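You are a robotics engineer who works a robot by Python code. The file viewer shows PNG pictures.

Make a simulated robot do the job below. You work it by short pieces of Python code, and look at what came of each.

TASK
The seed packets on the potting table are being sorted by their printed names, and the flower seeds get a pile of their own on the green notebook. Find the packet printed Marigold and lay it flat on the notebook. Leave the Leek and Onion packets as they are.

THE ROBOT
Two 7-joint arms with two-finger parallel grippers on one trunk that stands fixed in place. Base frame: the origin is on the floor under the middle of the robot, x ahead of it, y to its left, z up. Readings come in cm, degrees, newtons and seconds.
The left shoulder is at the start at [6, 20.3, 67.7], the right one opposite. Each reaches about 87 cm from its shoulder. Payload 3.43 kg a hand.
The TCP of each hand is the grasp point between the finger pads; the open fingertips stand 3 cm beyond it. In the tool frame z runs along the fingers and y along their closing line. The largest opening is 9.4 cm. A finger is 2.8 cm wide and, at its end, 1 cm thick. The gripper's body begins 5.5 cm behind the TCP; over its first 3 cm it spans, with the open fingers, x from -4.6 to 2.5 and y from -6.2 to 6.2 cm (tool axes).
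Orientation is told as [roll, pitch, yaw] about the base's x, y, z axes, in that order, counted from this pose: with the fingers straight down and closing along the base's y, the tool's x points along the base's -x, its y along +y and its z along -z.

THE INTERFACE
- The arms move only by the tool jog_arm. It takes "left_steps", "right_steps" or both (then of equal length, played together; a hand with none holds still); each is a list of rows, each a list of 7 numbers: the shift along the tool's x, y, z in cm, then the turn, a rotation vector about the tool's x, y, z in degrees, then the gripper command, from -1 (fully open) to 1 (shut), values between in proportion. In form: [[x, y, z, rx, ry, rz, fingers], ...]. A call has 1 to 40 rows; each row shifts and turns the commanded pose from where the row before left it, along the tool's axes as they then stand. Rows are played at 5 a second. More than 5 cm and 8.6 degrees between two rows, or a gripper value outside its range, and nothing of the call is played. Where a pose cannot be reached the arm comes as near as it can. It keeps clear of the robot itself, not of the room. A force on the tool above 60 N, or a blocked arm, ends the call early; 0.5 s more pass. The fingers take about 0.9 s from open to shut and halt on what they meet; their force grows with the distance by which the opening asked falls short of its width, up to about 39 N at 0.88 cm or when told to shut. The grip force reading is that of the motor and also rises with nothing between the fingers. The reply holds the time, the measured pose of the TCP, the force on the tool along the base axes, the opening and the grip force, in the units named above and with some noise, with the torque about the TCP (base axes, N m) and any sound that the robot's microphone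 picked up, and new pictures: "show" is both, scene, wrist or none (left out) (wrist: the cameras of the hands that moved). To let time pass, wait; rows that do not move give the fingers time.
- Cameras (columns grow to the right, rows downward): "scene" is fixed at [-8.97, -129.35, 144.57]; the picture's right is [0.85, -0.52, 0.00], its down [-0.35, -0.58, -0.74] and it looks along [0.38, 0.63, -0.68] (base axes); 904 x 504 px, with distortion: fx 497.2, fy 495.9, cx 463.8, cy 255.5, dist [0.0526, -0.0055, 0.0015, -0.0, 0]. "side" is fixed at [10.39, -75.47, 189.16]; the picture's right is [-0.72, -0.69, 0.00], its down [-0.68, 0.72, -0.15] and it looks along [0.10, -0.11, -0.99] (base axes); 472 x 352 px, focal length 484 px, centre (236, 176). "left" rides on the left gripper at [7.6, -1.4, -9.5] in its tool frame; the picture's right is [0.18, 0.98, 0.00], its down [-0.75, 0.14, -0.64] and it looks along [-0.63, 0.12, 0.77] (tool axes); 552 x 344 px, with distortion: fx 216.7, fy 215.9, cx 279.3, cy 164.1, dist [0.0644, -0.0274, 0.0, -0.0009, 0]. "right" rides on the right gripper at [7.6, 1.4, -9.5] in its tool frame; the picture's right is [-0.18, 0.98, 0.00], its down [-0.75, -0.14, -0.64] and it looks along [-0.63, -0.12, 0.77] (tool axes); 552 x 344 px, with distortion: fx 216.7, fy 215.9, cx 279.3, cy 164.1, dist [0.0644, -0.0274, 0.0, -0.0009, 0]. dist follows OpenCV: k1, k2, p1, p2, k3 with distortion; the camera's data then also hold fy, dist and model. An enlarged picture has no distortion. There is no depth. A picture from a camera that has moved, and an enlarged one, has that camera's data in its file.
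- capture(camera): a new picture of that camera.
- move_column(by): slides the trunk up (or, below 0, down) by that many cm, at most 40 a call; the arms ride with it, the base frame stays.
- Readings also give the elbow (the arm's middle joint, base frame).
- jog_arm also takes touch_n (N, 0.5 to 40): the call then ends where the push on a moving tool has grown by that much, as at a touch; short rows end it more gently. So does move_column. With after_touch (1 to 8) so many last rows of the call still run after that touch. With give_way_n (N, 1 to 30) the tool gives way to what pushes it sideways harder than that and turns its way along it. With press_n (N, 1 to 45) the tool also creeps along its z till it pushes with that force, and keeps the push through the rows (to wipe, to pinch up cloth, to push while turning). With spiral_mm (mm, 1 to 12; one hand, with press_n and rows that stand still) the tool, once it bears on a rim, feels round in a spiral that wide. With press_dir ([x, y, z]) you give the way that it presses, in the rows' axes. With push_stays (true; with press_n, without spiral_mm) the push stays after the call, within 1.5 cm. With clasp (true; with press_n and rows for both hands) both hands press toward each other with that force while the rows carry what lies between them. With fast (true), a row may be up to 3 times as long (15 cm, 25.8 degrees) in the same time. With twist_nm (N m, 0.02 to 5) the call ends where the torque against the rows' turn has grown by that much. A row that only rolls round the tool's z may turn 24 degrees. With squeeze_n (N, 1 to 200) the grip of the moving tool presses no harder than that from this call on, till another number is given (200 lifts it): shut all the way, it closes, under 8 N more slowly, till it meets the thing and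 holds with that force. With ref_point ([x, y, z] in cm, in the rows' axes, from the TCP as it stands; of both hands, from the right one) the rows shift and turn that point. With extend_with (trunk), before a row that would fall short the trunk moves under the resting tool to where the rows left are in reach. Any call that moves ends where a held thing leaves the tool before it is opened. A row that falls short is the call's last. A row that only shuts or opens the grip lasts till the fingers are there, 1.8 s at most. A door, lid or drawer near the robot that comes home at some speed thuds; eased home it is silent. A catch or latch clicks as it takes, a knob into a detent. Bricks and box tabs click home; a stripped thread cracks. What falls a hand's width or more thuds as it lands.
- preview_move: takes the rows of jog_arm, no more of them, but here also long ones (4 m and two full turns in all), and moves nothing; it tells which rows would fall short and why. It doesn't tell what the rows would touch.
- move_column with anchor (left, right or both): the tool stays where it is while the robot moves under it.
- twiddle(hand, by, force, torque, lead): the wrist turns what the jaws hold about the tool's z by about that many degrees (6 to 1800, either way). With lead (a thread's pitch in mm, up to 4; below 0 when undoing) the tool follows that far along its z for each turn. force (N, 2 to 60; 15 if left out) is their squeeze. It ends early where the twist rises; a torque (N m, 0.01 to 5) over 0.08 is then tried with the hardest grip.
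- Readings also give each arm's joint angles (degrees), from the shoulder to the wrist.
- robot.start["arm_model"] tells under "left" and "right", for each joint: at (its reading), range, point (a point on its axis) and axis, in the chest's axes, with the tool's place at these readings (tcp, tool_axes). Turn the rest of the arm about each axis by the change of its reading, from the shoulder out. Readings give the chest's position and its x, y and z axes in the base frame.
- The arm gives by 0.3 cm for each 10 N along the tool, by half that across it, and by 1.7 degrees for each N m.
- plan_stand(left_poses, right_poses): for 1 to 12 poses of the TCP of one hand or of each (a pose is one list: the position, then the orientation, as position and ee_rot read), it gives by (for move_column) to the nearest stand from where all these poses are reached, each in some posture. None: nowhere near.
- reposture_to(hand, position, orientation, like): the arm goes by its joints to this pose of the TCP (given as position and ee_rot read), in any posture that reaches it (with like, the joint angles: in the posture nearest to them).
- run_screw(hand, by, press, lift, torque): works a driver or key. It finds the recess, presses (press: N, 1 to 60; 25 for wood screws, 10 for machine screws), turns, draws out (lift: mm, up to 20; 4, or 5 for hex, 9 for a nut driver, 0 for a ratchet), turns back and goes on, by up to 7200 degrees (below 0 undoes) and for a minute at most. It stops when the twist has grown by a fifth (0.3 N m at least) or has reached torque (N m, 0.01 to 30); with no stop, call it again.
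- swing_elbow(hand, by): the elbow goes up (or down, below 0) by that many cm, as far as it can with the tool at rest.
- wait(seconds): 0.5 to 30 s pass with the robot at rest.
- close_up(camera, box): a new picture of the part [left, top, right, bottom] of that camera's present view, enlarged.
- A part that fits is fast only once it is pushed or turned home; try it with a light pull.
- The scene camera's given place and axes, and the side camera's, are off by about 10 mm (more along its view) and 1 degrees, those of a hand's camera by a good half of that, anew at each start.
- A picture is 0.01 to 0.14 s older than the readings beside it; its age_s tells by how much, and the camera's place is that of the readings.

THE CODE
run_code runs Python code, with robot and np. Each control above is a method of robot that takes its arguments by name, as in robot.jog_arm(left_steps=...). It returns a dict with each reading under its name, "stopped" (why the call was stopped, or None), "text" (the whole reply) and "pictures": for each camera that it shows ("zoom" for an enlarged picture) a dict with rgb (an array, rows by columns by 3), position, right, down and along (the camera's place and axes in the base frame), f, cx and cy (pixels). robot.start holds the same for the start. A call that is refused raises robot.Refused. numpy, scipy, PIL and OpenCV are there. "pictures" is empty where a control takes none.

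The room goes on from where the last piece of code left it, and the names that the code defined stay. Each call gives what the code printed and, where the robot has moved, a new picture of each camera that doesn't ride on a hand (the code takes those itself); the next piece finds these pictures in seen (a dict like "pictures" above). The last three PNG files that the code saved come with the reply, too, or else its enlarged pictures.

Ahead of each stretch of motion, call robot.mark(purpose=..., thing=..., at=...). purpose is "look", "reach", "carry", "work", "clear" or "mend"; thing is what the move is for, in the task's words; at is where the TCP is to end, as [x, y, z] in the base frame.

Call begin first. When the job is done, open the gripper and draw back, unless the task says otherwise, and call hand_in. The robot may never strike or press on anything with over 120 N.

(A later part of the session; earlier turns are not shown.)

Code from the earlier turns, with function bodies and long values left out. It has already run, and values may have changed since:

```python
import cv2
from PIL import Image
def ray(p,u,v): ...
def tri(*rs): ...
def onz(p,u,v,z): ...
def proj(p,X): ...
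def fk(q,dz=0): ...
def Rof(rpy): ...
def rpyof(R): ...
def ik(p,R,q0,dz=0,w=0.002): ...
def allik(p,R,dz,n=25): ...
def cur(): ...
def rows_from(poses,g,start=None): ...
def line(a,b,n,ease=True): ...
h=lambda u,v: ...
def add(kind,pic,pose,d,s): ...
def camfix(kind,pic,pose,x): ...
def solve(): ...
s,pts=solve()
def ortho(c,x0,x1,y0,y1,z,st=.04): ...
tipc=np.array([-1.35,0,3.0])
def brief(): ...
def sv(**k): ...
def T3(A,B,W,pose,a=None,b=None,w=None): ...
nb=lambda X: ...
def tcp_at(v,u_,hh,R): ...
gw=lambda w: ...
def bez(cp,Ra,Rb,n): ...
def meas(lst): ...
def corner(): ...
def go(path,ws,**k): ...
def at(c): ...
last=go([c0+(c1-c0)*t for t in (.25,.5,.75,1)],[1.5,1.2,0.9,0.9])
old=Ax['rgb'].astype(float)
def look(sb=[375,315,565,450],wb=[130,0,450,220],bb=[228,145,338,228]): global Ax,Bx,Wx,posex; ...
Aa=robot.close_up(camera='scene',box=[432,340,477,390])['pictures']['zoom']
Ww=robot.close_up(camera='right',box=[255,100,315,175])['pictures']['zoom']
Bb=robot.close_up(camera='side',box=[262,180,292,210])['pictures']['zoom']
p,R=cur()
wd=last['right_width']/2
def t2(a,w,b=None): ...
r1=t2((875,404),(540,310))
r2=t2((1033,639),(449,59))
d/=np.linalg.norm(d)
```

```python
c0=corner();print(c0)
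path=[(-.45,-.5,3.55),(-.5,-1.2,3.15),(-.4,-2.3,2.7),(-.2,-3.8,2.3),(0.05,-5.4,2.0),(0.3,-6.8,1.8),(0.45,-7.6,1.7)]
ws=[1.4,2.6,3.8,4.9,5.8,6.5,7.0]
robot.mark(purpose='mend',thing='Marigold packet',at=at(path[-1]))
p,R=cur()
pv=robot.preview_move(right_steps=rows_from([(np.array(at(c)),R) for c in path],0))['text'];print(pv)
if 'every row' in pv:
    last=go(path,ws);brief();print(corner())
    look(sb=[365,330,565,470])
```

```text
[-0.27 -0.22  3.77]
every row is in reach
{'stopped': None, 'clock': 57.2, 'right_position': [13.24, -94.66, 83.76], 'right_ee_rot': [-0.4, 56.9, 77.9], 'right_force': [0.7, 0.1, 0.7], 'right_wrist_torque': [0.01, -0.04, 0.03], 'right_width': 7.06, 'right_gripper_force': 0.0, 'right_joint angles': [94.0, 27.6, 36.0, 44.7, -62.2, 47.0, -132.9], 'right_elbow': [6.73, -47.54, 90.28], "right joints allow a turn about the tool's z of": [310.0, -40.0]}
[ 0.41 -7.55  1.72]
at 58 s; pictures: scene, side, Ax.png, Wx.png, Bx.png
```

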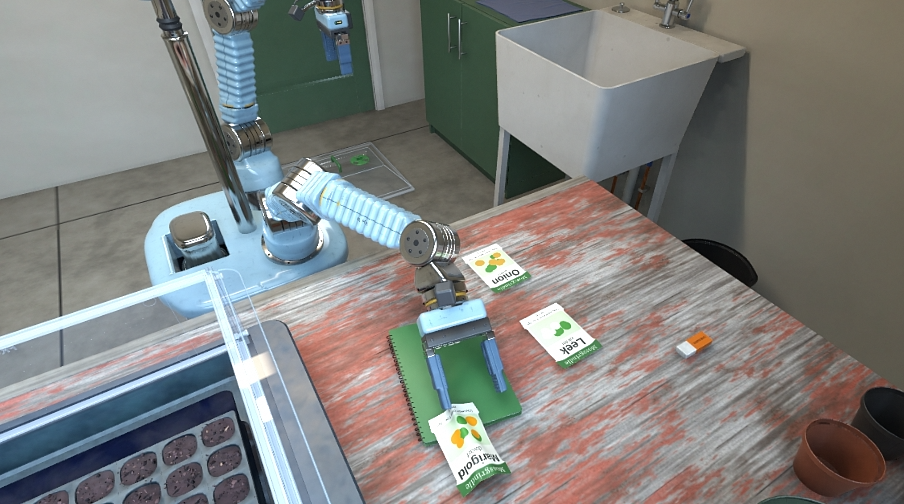

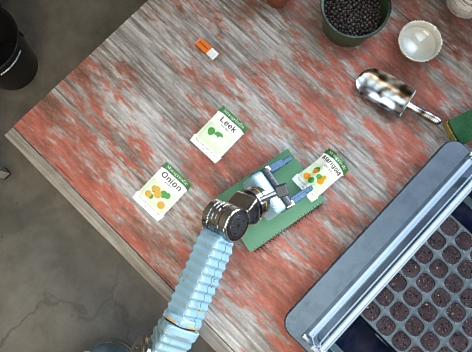

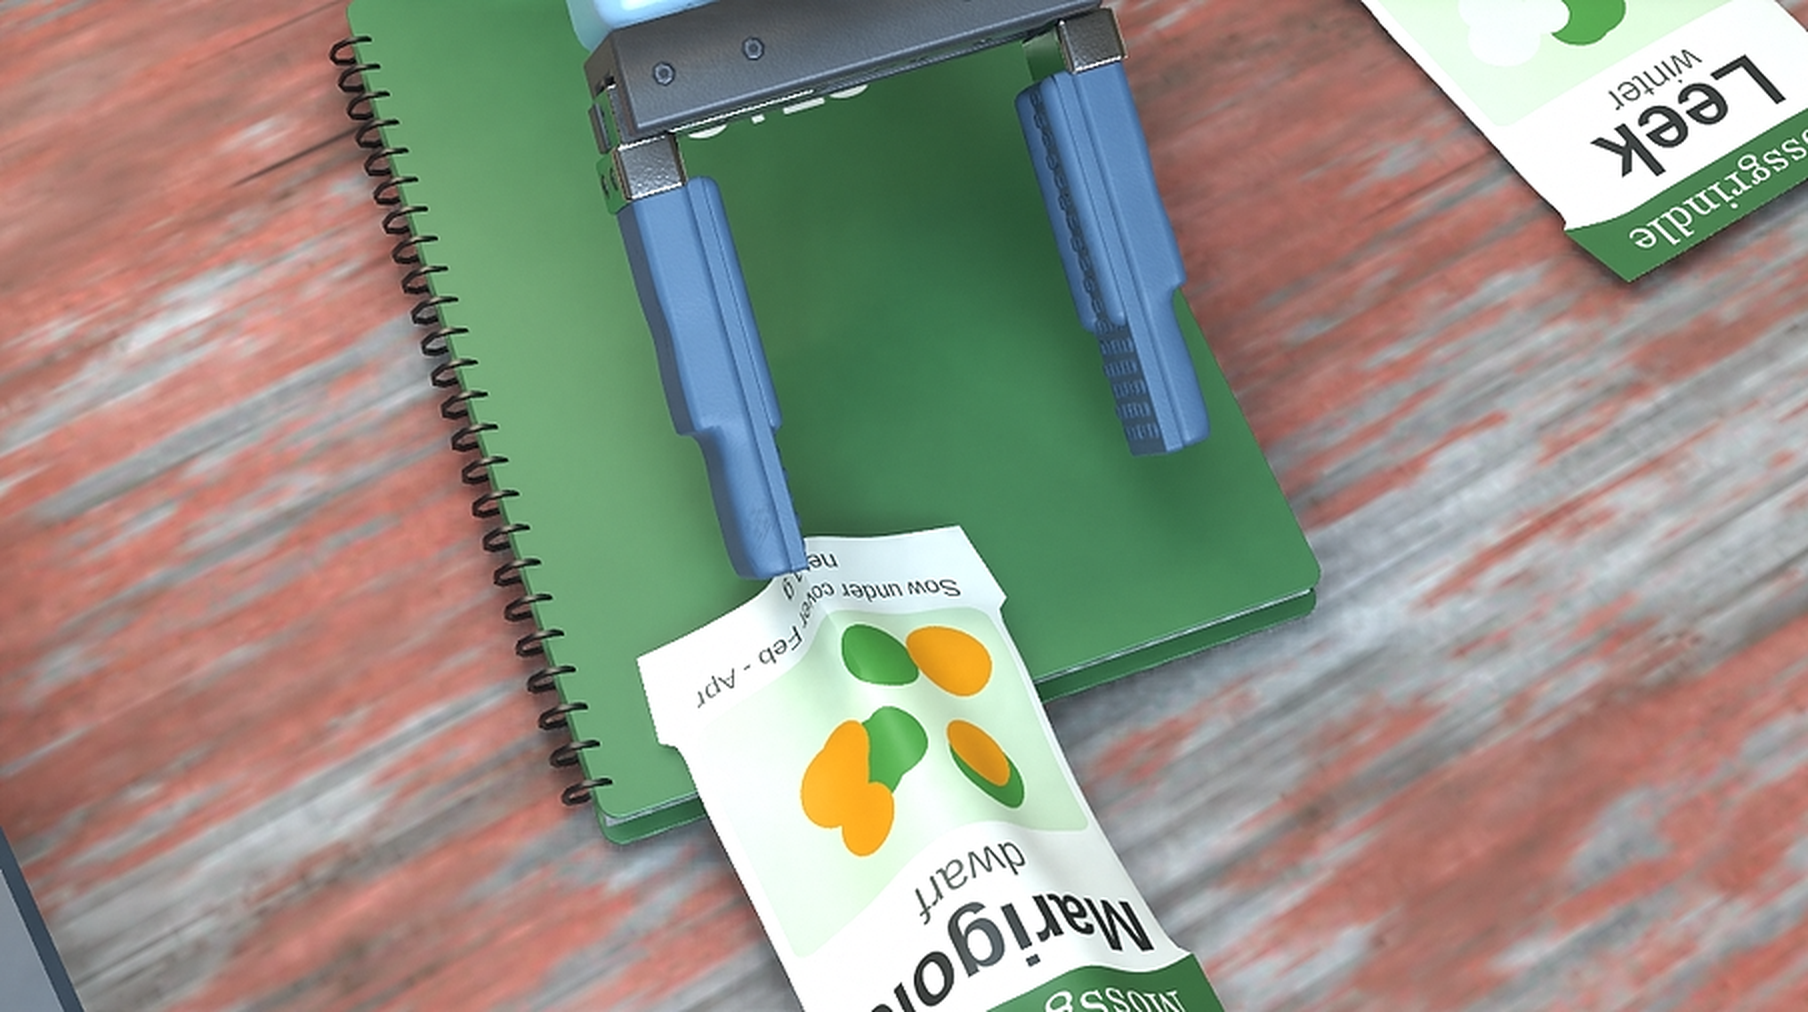

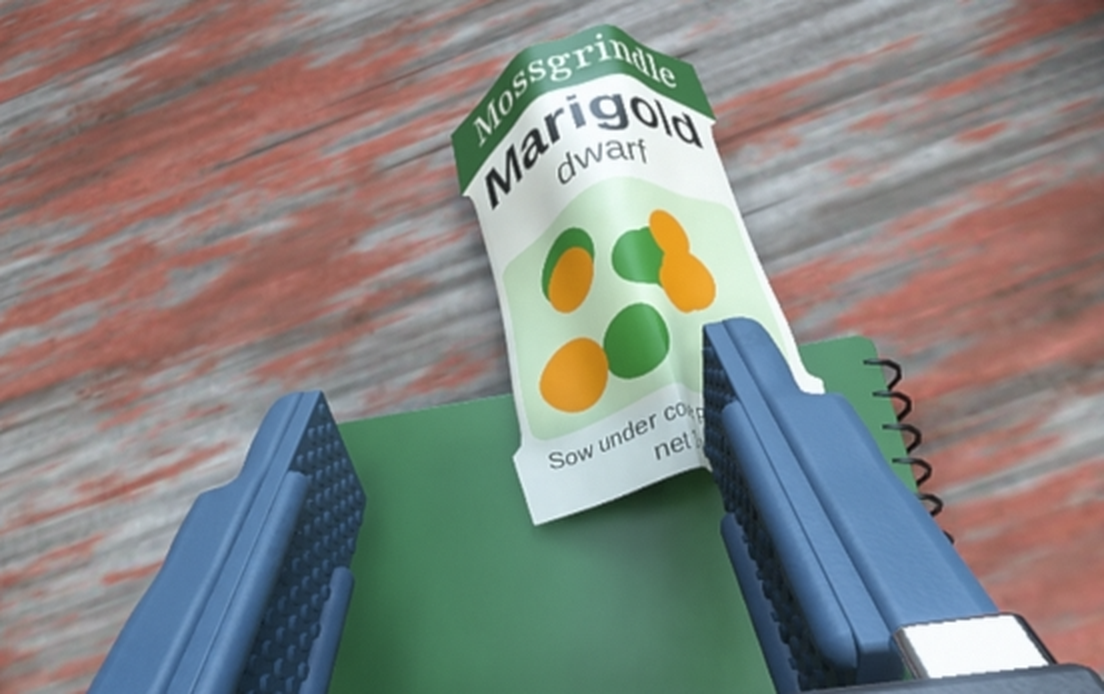

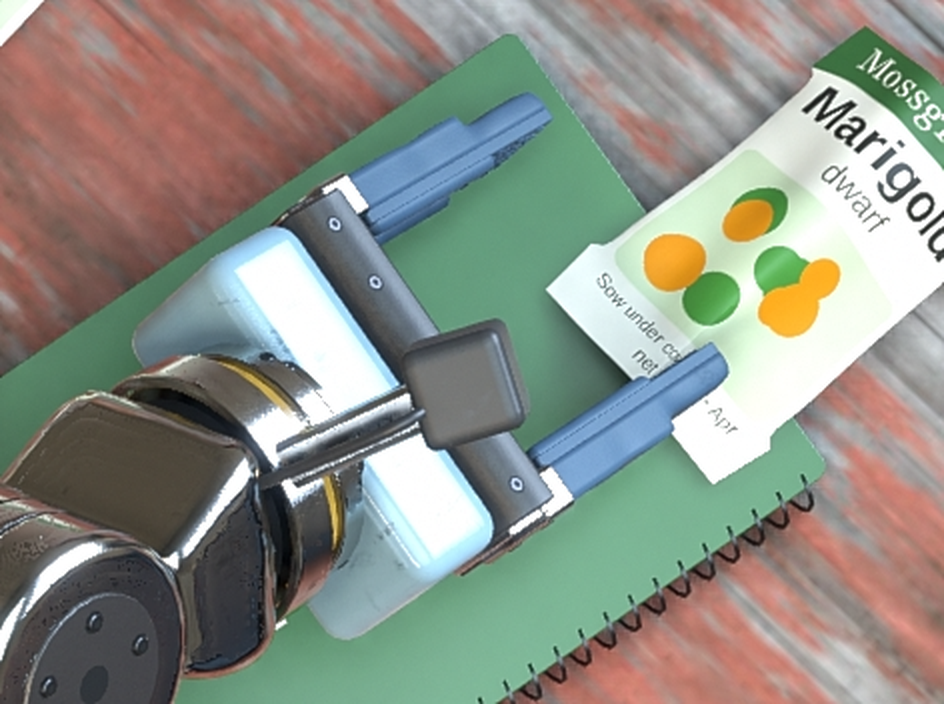

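```python
c0=corner();c1=np.array([4.3,5.8,1.1]);n=20;path=[]
for i in range(1,n+1):
    t=(1-np.cos(np.pi*i/n))/2
    path.append(c0+(c1-c0)*[1-(1-t)**2,t,min(1,i/5)])
robot.mark(purpose='mend',thing='Marigold packet',at=at(c1))
last=go(path,7.0);brief();print(corner())
look()
```

```text
{'stopped': None, 'clock': 62.5, 'right_position': [19.53, -82.37, 83.16], 'right_ee_rot': [-0.4, 57.0, 78.0], 'right_force': [-0.1, 0.2, 0.5], 'right_wrist_torque': [0.0, 0.01, 0.01], 'right_width': 7.06, 'right_gripper_force': 0.1, 'right_joint angles': [94.0, 5.2, 33.7, 83.2, -70.0, 42.0, -104.7], 'right_elbow': [7.43, -37.83, 99.2], "right joints allow a turn about the tool's z of": [270.0, -60.0]}
[4.15 5.73 1.13]
at 63 s; pictures: scene, side, Ax.png, Wx.png, Bx.png
```

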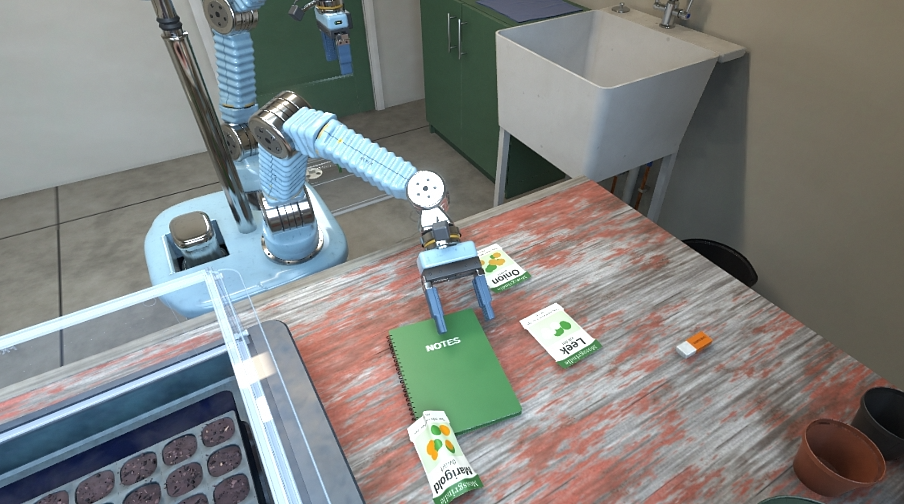

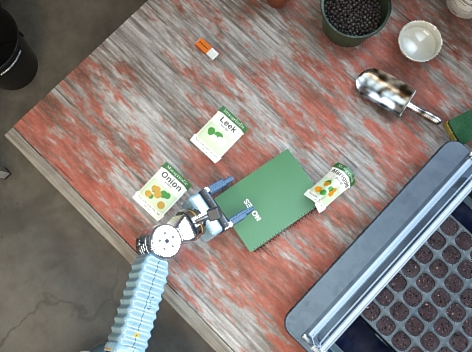

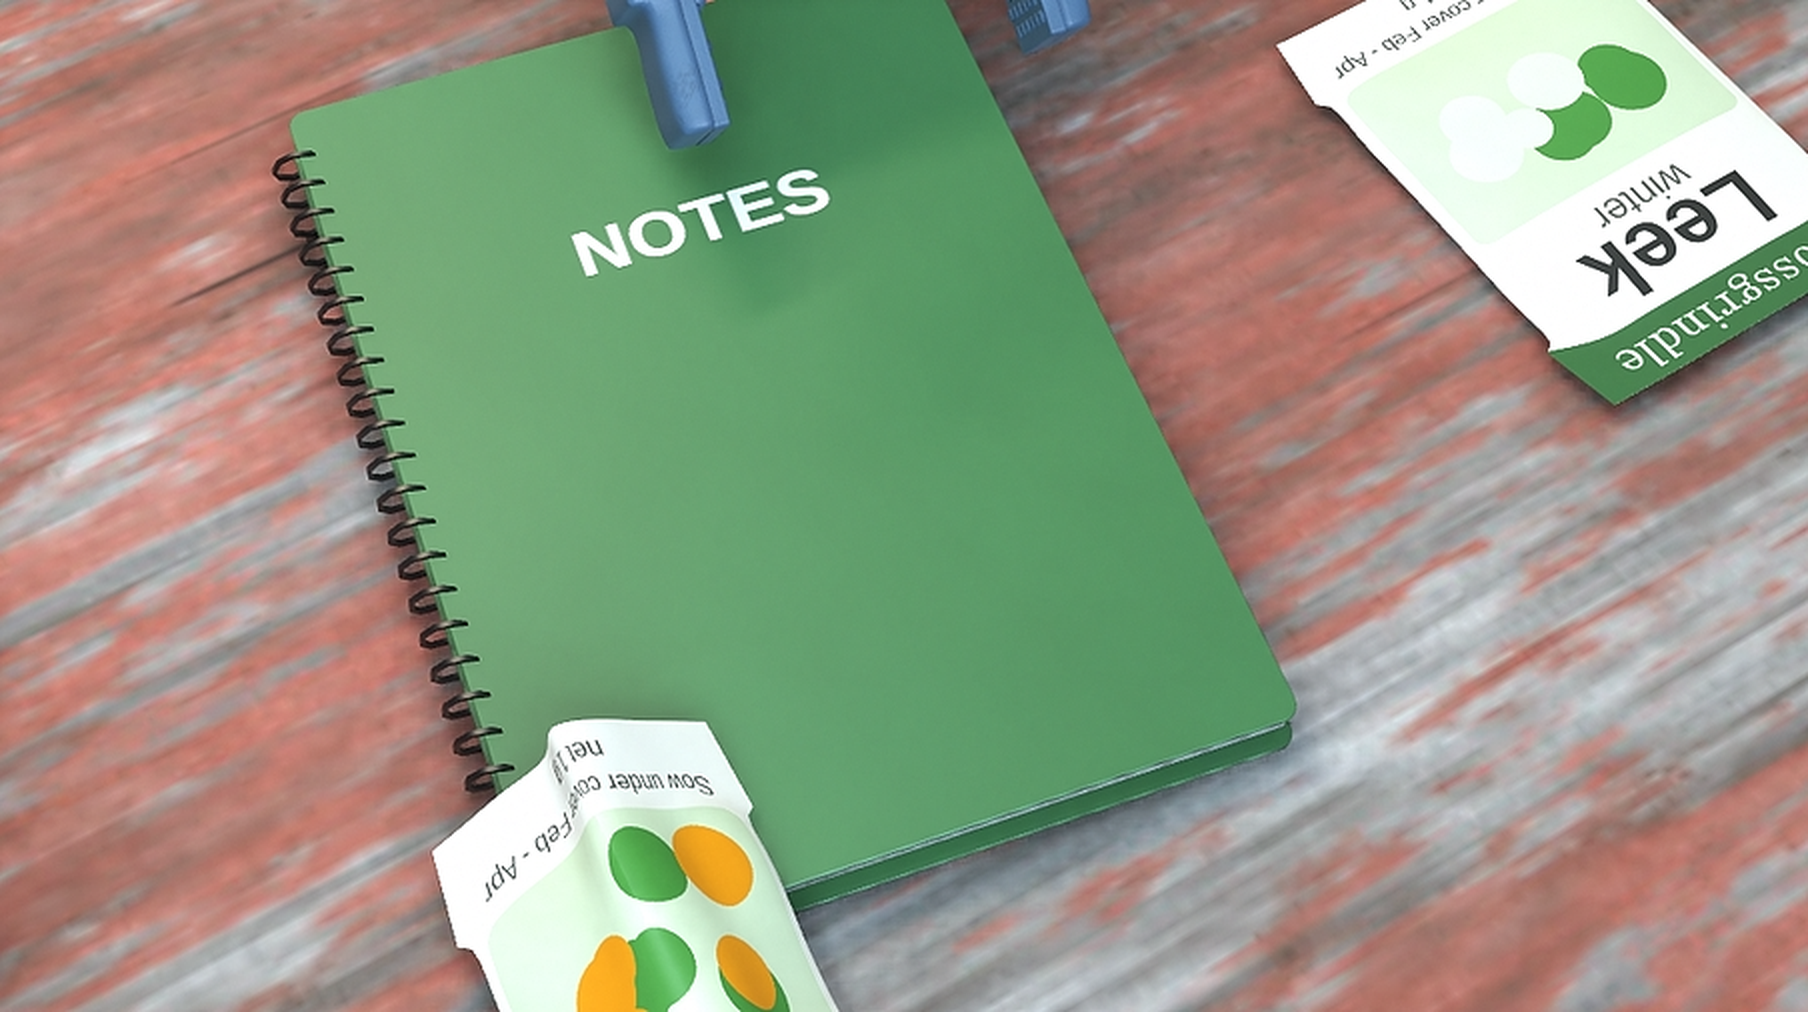

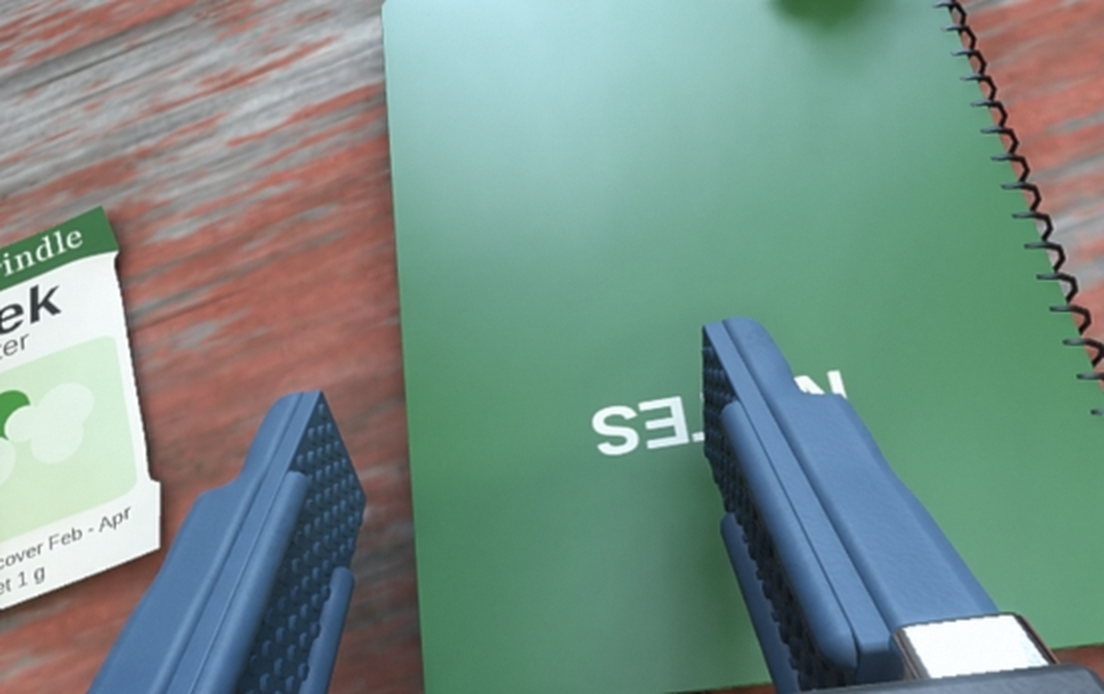

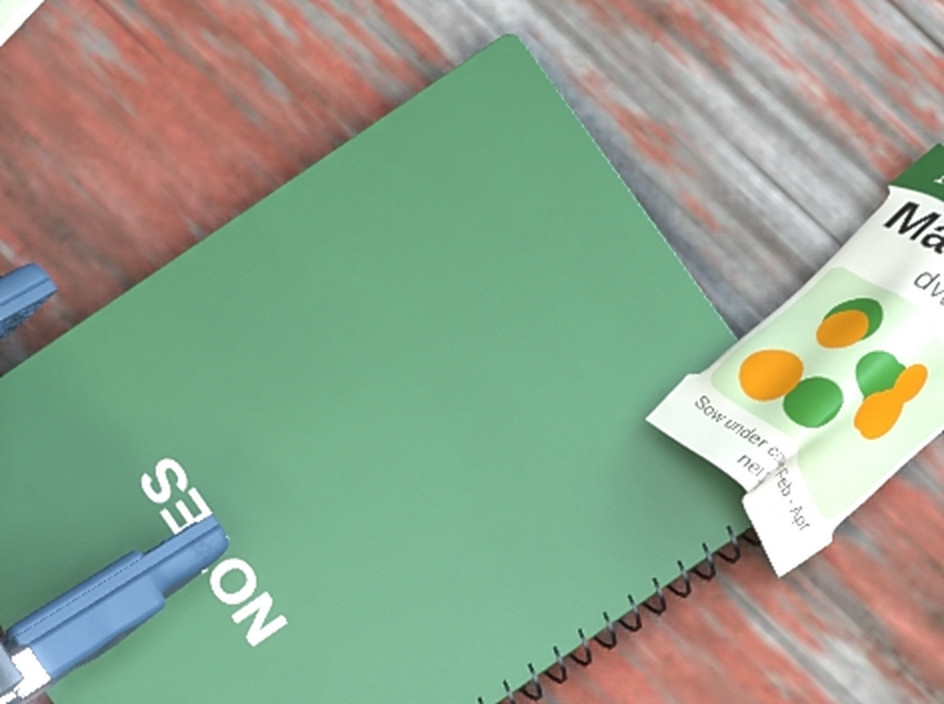

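```python
Ax=robot.close_up(camera='scene',box=[365,400,545,504])['pictures']['zoom']
Bx=robot.close_up(camera='side',box=[290,157,370,217])['pictures']['zoom']
Cx=robot.close_up(camera='scene',box=[400,402,460,442])['pictures']['zoom']
sv(Ax=Ax,Bx=Bx);Image.fromarray(Cx['rgb']).save('Cx.png')
```

```text
at 63 s; pictures: Ax.png, Bx.png, Cx.png
```

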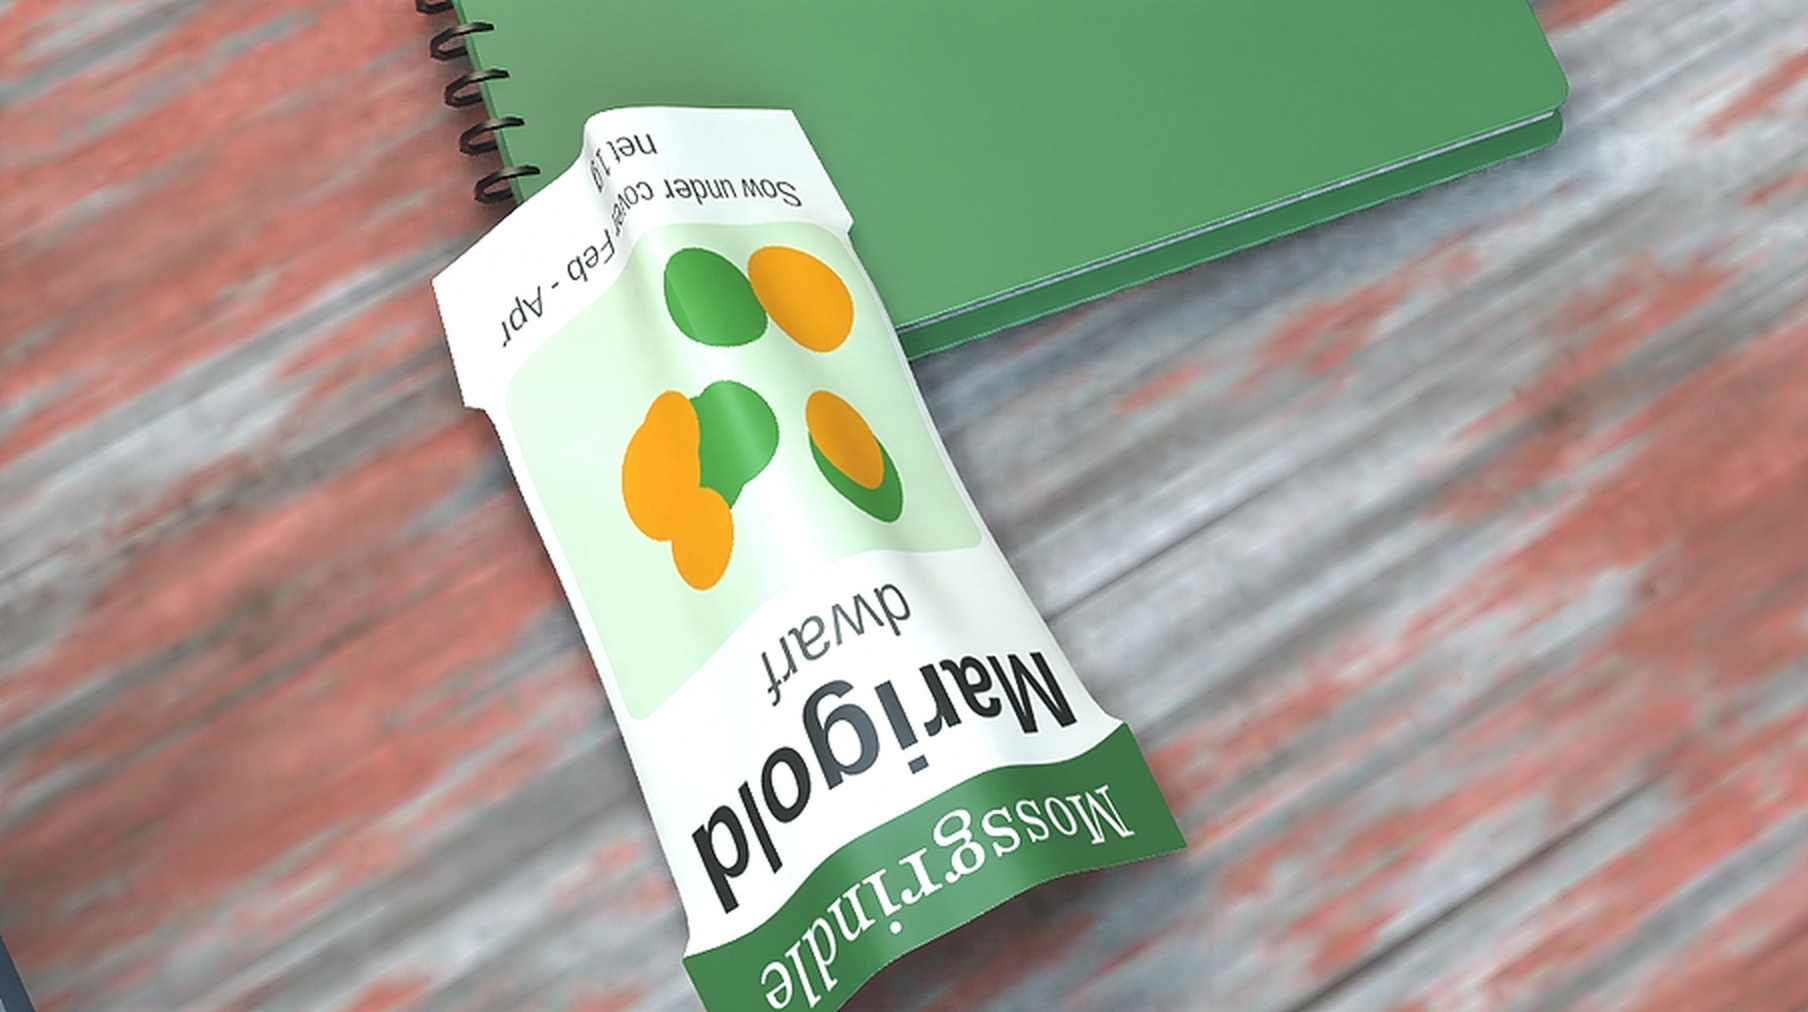

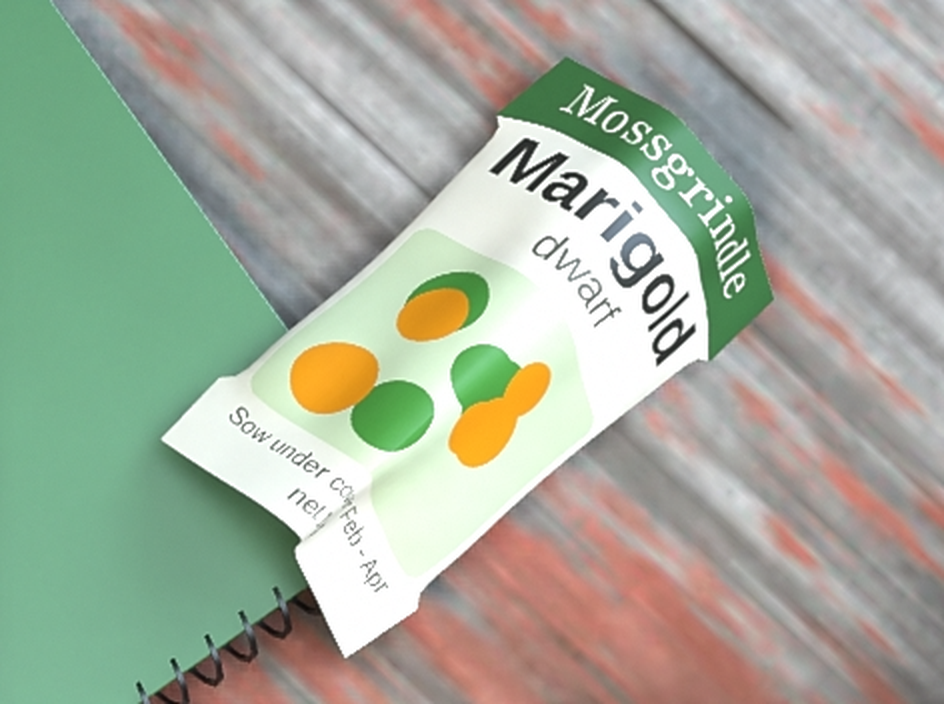

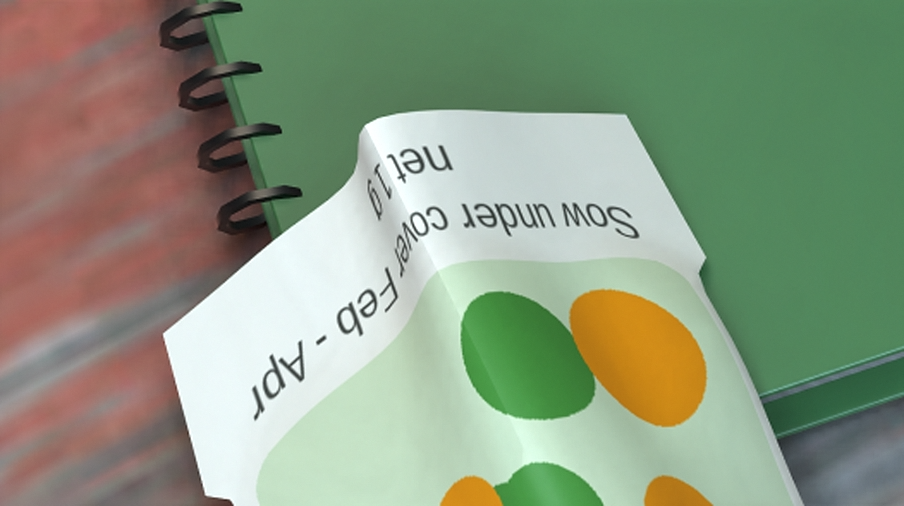

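```python
K={}
for nm,a,b in [('farM',(1187,847),(567,57)),('bandM',(1126,723),(497,116)),('bandd',(682,959),(710,360)),('nearS',(792,110),(161,438)),('nearA',(431,283),(346,659)),('nS2',(853,219),(218,378)),('nA2',(464,406),(419,607)),('ridge near',(590,117),(315,535)),('panelM',(980,543),(420,229)),('paneld',(633,718),(595,421)),('green',(715,382),(453,392)),('idot',(918,765),(630,200)),('edgeM',(925,415),(320,305)),('edged',(557,575),(510,505))]:
    X,r=T3(Ax,Bx,None,posex,a,b);K[nm]=X;print(nm,X,nb(X),r)
n_=(K['nearS']+K['nearA'])/2;f_=(K['bandM']+K['bandd'])/2;d=n_-f_;d/=np.linalg.norm(d);print(n_-5.72*d,np.degrees(np.arctan2(d[1],d[0])),np.degrees(np.arcsin(d[2])))
q=np.array([94.0, 27.6, 36.0, 44.7, -62.2, 47.0, -132.9])
for th in (52,57,60):
  for y in (-99.5,-100.5,-101.5):
    R=Rof([0,th,90]);pp_=np.array([6,y,78.3])-R@tipc;print(th,y,ik(pp_,R,q,1.7))
```

```text
farM [   8.68 -106.48   78.71] [ -1.73 -18.27  -0.56] [0.01, 0.01]
bandM [   8.88 -104.67   78.62] [ -1.89 -16.45  -0.65] [0.02, 0.02]
bandd [   2.51 -104.11   78.09] [ -8.24 -17.16  -1.18] [0.02, 0.02]
nearS [  9.26 -95.13  79.7 ] [-3.4  -7.03  0.44] [0.01, 0.01]
nearA [  3.73 -94.58  79.16] [-8.93 -7.57 -0.1 ] [0.01, 0.01]
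nS2 [  9.26 -96.85  79.29] [-3.06 -8.71  0.02] [0.01, 0.01]
nA2 [  3.36 -96.34  78.93] [-8.94 -9.38 -0.33] [0.03, 0.03]
ridge near [  6.01 -95.31  82.62] [-6.55 -7.84  3.36] [0.03, 0.03]
panelM [   8.41 -101.79   79.14] [ -2.92 -13.73  -0.12] [0.03, 0.03]
paneld [   3.34 -101.41   78.97] [ -7.97 -14.35  -0.3 ] [0.07, 0.07]
green [  5.86 -99.25  81.91] [ -5.92 -11.73   2.64] [0.06, 0.06]
idot [   5.86 -104.61   80.84] [ -4.86 -16.99   1.58] [0.1, 0.1]
edgeM [  8.83 -99.5   78.42] [ -2.96 -11.39  -0.85] [0.03, 0.03]
edged [  3.4  -99.08  78.77] [ -8.36 -12.05  -0.5 ] [0.06, 0.06]
[   6.02 -100.52   78.79] 85.20991772949547 6.431055962908056
52 -99.5 (array([ 100.89,   41.08,   50.97,   22.07,  -48.93,   51.63, -169.87]), np.float64(0.00407768811375471))
52 -100.5 (array([  98.15,   46.46,   72.44,   13.61,  -71.25,   56.09, -172.  ]), np.float64(0.6165372349343385))
52 -101.5 (array([  97.96,   47.23,   74.94,   13.21,  -74.06,   55.28, -172.  ]), np.float64(1.4229968602878886))
57 -99.5 (array([ 110.08,   34.85,   51.23,   40.85,  -50.54,   38.06, -159.56]), np.float64(0.000821002401405313))
57 -100.5 (array([ 106.16,   38.2 ,   51.04,   33.19,  -50.75,   41.1 , -163.25]), np.float64(0.001259373606662649))
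57 -101.5 (array([  99.46,   43.37,   50.5 ,   19.78,  -50.5 ,   46.1 , -169.95]), np.float64(0.005899219996006095))
60 -99.5 (array([ 112.61,   32.52,   50.  ,   47.31,  -52.44,   31.57, -154.37]), np.float64(0.0007890002038146))
60 -100.5 (array([ 109.73,   35.43,   50.23,   41.35,  -52.56,   34.07, -157.45]), np.float64(0.000821134997827617))
60 -101.5 (array([ 106.08,   38.8 ,   50.38,   33.81,  -52.41,   37.05, -161.51]), np.float64(0.0012333978574202249))
at 63 s; pictures: none, as the robot has not moved
```

```python
R3=Rof([0,58.5,85.2]);u3=np.array([np.cos(np.radians(85.2)),np.sin(np.radians(85.2)),0])
cg=np.array([5.98,-100.9,78.45]);g3=cg-R3@tipc
p,R=cur();e=g3+[0,0,1.6]+0.3*u3
poses=bez([p,p+[-9,-3,1.5],e+10*u3+[0,0,1.8],e],R,R3,14)
for pp_,RR in poses: print(pp_+RR@[-1.35,3.8,3],pp_+RR@[-1.35,-3.8,3])
rows=rows_from(poses,gw(7.6))
pv=robot.preview_move(right_steps=rows_from(poses+[(g3,R3)],gw(7.6)))['text'];print(pv)
```

```text
[ 15.12 -83.47  80.44] [ 22.57 -84.99  80.46]
[ 14.17 -83.82  80.59] [ 21.62 -85.32  80.62]
[ 12.72 -84.41  80.82] [ 20.18 -85.85  80.85]
[ 10.96 -85.23  81.07] [ 18.43 -86.6   81.09]
[  9.1  -86.29  81.28] [ 16.59 -87.58  81.31]
[  7.32 -87.61  81.42] [ 14.83 -88.8   81.44]
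[  5.77 -89.21  81.45] [ 13.29 -90.29  81.47]
[  4.52 -91.06  81.36] [ 12.06 -92.05  81.37]
[  3.6  -93.1   81.15] [ 11.14 -93.99  81.16]
[  2.97 -95.21  80.87] [ 10.52 -96.01  80.88]
[  2.57 -97.19  80.57] [ 10.14 -97.92  80.58]
[  2.35 -98.82  80.3 ] [  9.92 -99.5   80.3 ]
[  2.25 -99.9   80.12] [   9.82 -100.55   80.12]
[   2.22 -100.28   80.05] [   9.79 -100.92   80.05]
every row is in reach
at 63 s; pictures: scene, side
```

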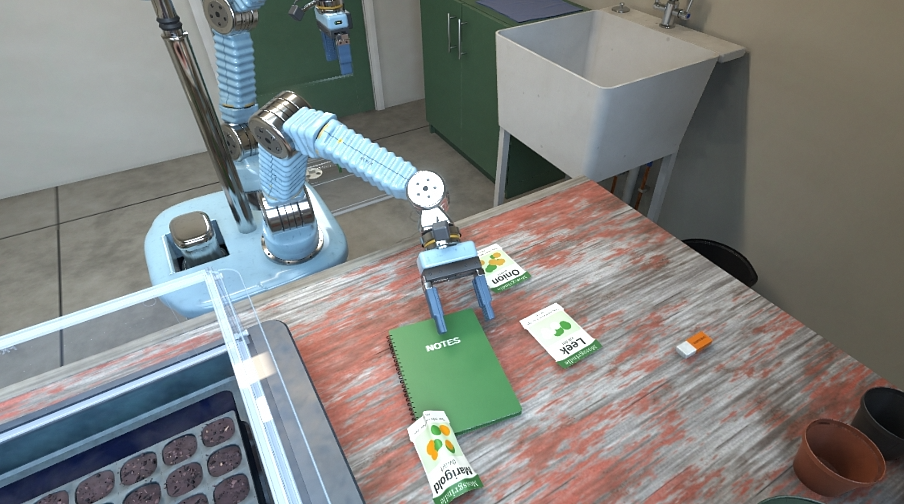

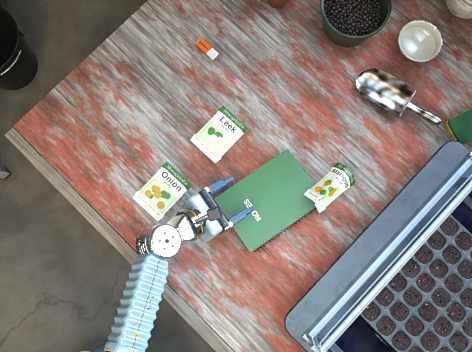

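```python
robot.mark(purpose='mend',thing='Marigold packet',at=[float(x) for x in g3])
last=robot.jog_arm(right_steps=rows);brief()
p,R=cur()
last=robot.jog_arm(right_steps=rows_from([(p+(g3-p)*t,R) for t in (.3,.55,.75,.9,1)],[gw(w) for w in (7.6,7.3,7.0,7.0,7.0)]),touch_n=2.5);brief()
p,R=cur();print(p+R@tipc)
look(sb=[345,360,565,504],wb=[130,30,450,250],bb=[275,150,375,225])
```

```text
{'stopped': None, 'clock': 65.8, 'right_position': [6.34, -98.86, 82.62], 'right_ee_rot': [0.4, 58.3, 85.4], 'right_force': [0.5, 0.7, -0.2], 'right_wrist_torque': [0.0, 0.0, 0.02], 'right_width': 7.64, 'right_gripper_force': 0.0, 'right_joint angles': [100.2, 35.7, 38.1, 31.1, -46.8, 41.4, -157.8], 'right_elbow': [4.3, -50.29, 86.47], "right joints allow a turn about the tool's z of": [350.0, -10.0]}
{'stopped': None, 'clock': 67.4, 'right_position': [5.95, -99.06, 81.25], 'right_ee_rot': [0.7, 58.4, 85.8], 'right_force': [-0.3, 1.5, -0.6], 'right_wrist_torque': [0.0, 0.05, -0.03], 'right_width': 7.04, 'right_gripper_force': 0.0, 'right_joint angles': [101.2, 35.7, 37.5, 33.8, -46.8, 39.0, -156.7], 'right_elbow': [3.88, -50.24, 86.31], "right joints allow a turn about the tool's z of": [350.0, -20.0]}
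[   5.78 -100.9    78.53]
at 67 s; pictures: scene, side, Ax.png, Wx.png, Bx.png
```

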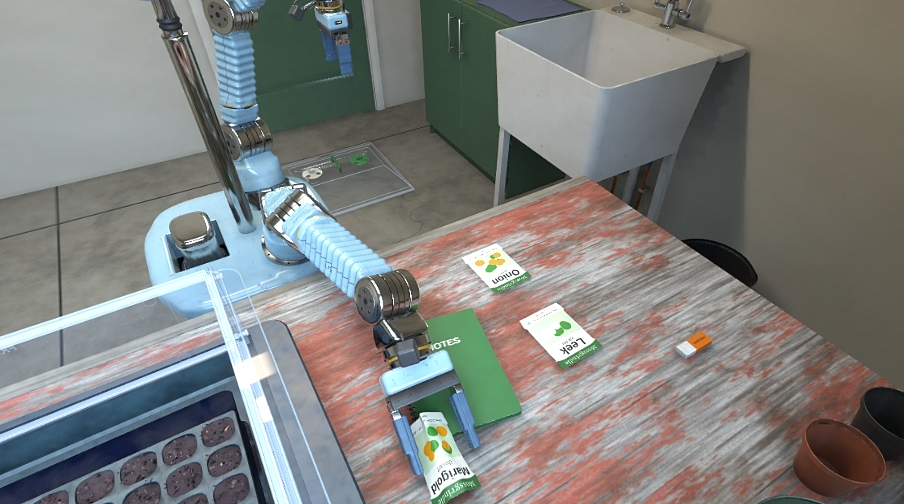

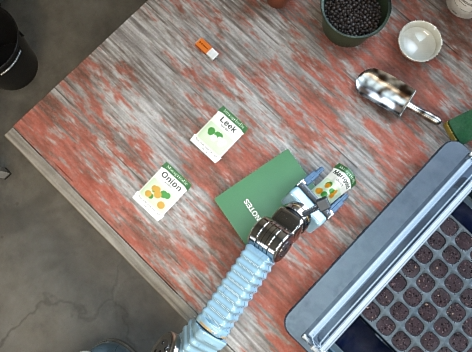

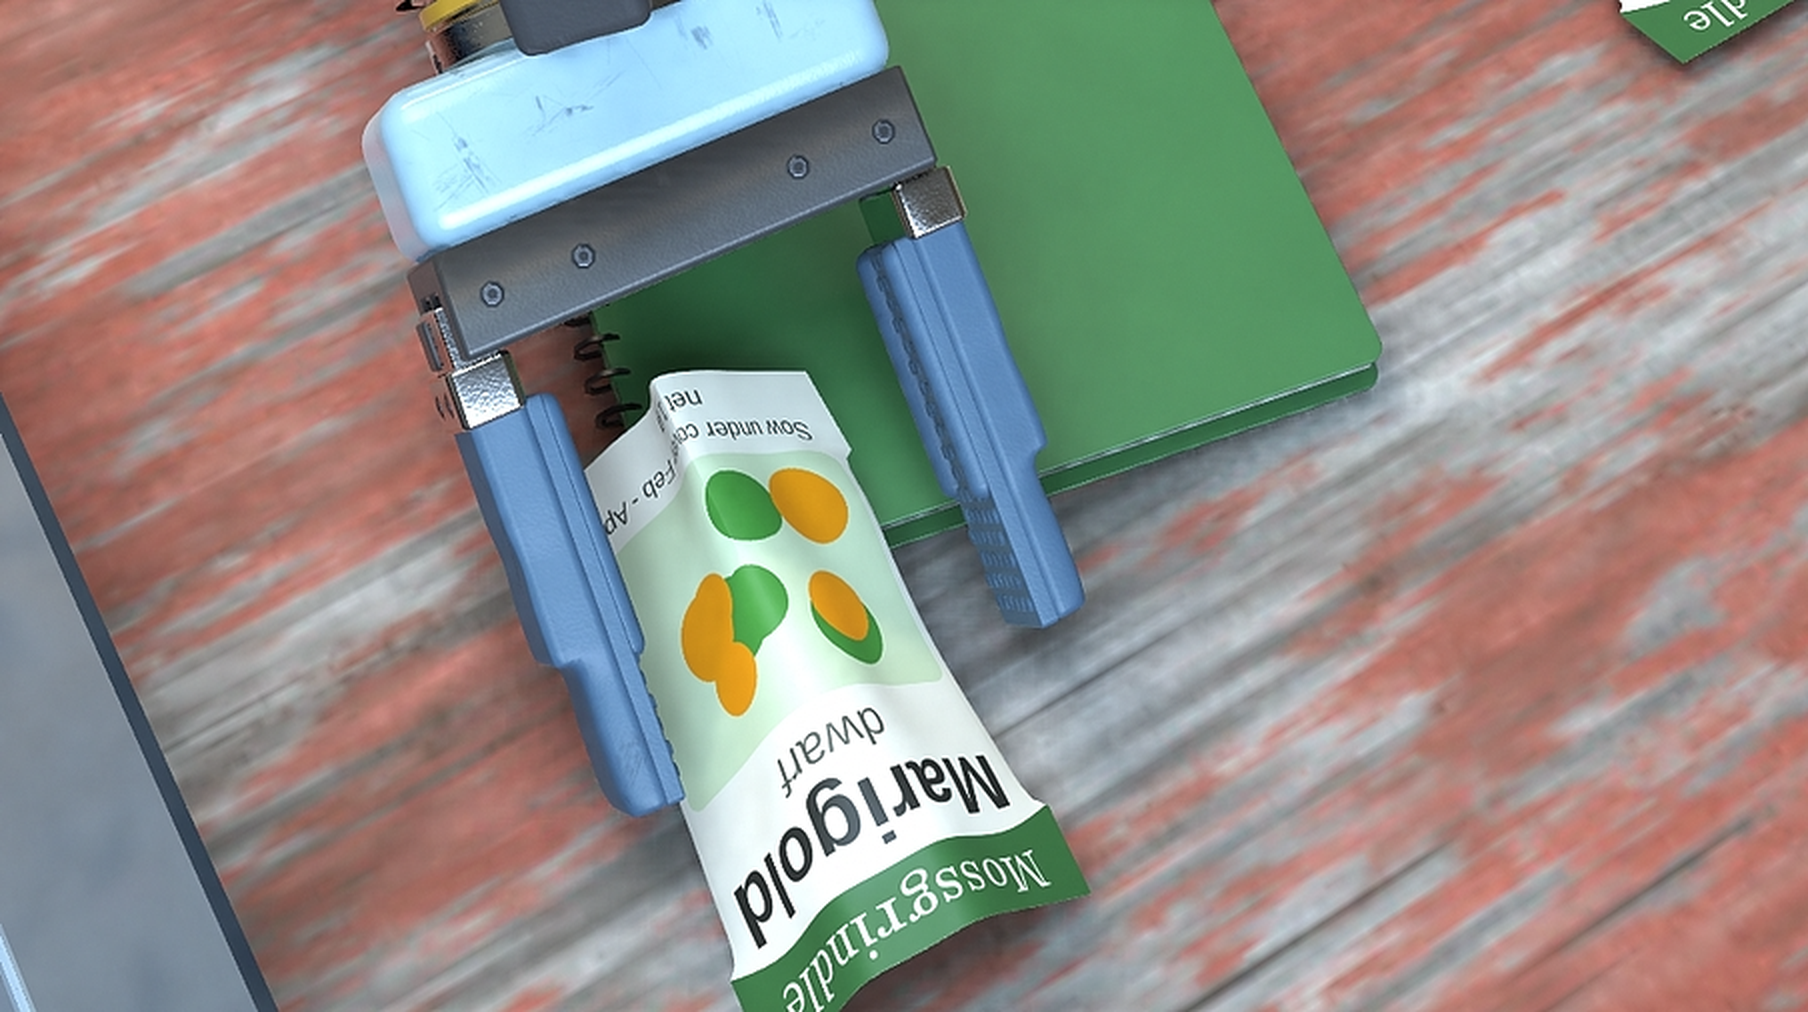

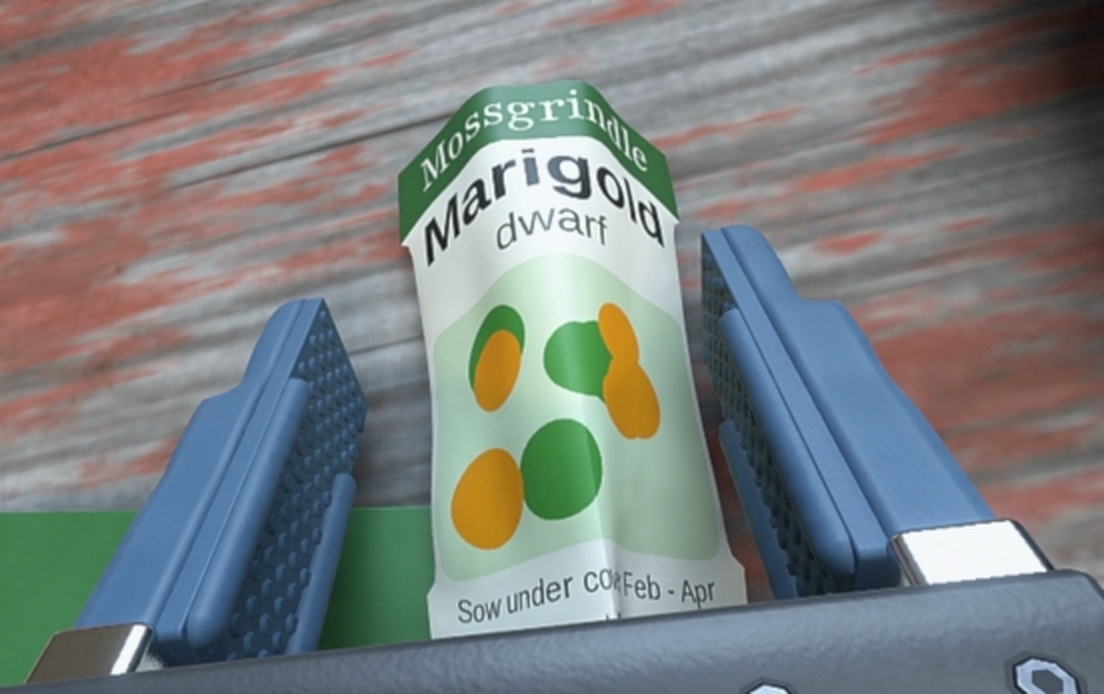

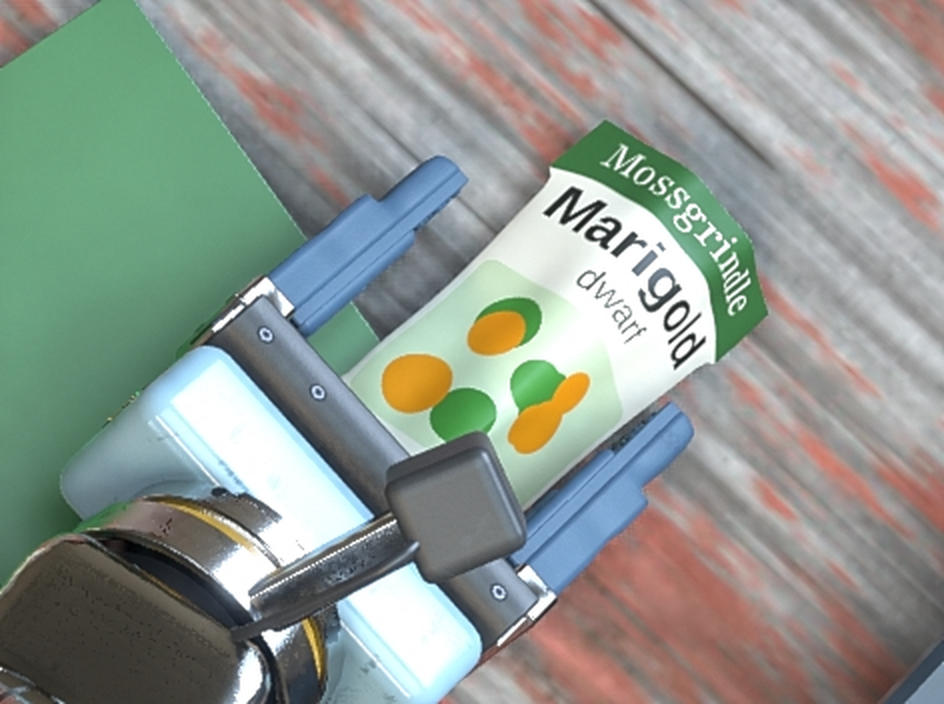

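```python
p,R=cur()
last=robot.jog_arm(right_steps=rows_from([(p+[0,0,-d],R) for d in (.03,.07,.1,.1,.1)],[gw(w) for w in (6.4,5.9,5.4,4.9,4.5)]));brief()
pose_g3=cur();print(pose_g3[0]+pose_g3[1]@tipc)
p,R=cur();e=p+[0.3,2.5,3.8]
robot.mark(purpose='mend',thing='Marigold packet',at=[float(x) for x in e])
rows=rows_from(bez([p,p+[0,.2,1.4],e-[0,1.2,1],e],R,R,7),gw(4.5))
pv=robot.preview_move(right_steps=rows)['text'];print(pv)
if 'every row' in pv:
    last=robot.jog_arm(right_steps=rows);brief()
look(sb=[345,340,565,495],wb=[130,30,450,250],bb=[275,150,375,225])
```

```text
{'stopped': None, 'clock': 70.8, 'right_position': [6.11, -99.11, 81.16], 'right_ee_rot': [0.1, 58.3, 85.2], 'right_force': [0.0, 0.7, 0.1], 'right_mean force': [-0.12, 0.06, 0.25], 'right_wrist_torque': [0.01, 0.01, -0.03], 'right_width': 4.46, 'right_gripper_force': 0.0, 'right_joint angles': [101.3, 35.7, 37.5, 33.9, -46.6, 38.9, -156.5], 'right_elbow': [3.88, -50.24, 86.31], "right joints allow a turn about the tool's z of": [350.0, -20.0]}
[   5.95 -100.95   78.43]
every row is in reach
{'stopped': None, 'clock': 72.6, 'right_position': [6.25, -96.45, 84.96], 'right_ee_rot': [0.0, 58.5, 85.2], 'right_force': [0.2, 0.2, 1.6], 'right_wrist_torque': [0.04, 0.04, 0.02], 'right_width': 4.46, 'right_gripper_force': 0.1, 'right_joint angles': [105.0, 28.4, 38.2, 41.6, -44.1, 39.0, -154.8], 'right_elbow': [3.3, -47.99, 90.29], "right joints allow a turn about the tool's z of": [350.0, -20.0]}
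at 73 s; pictures: scene, side, Ax.png, Wx.png, Bx.png
```

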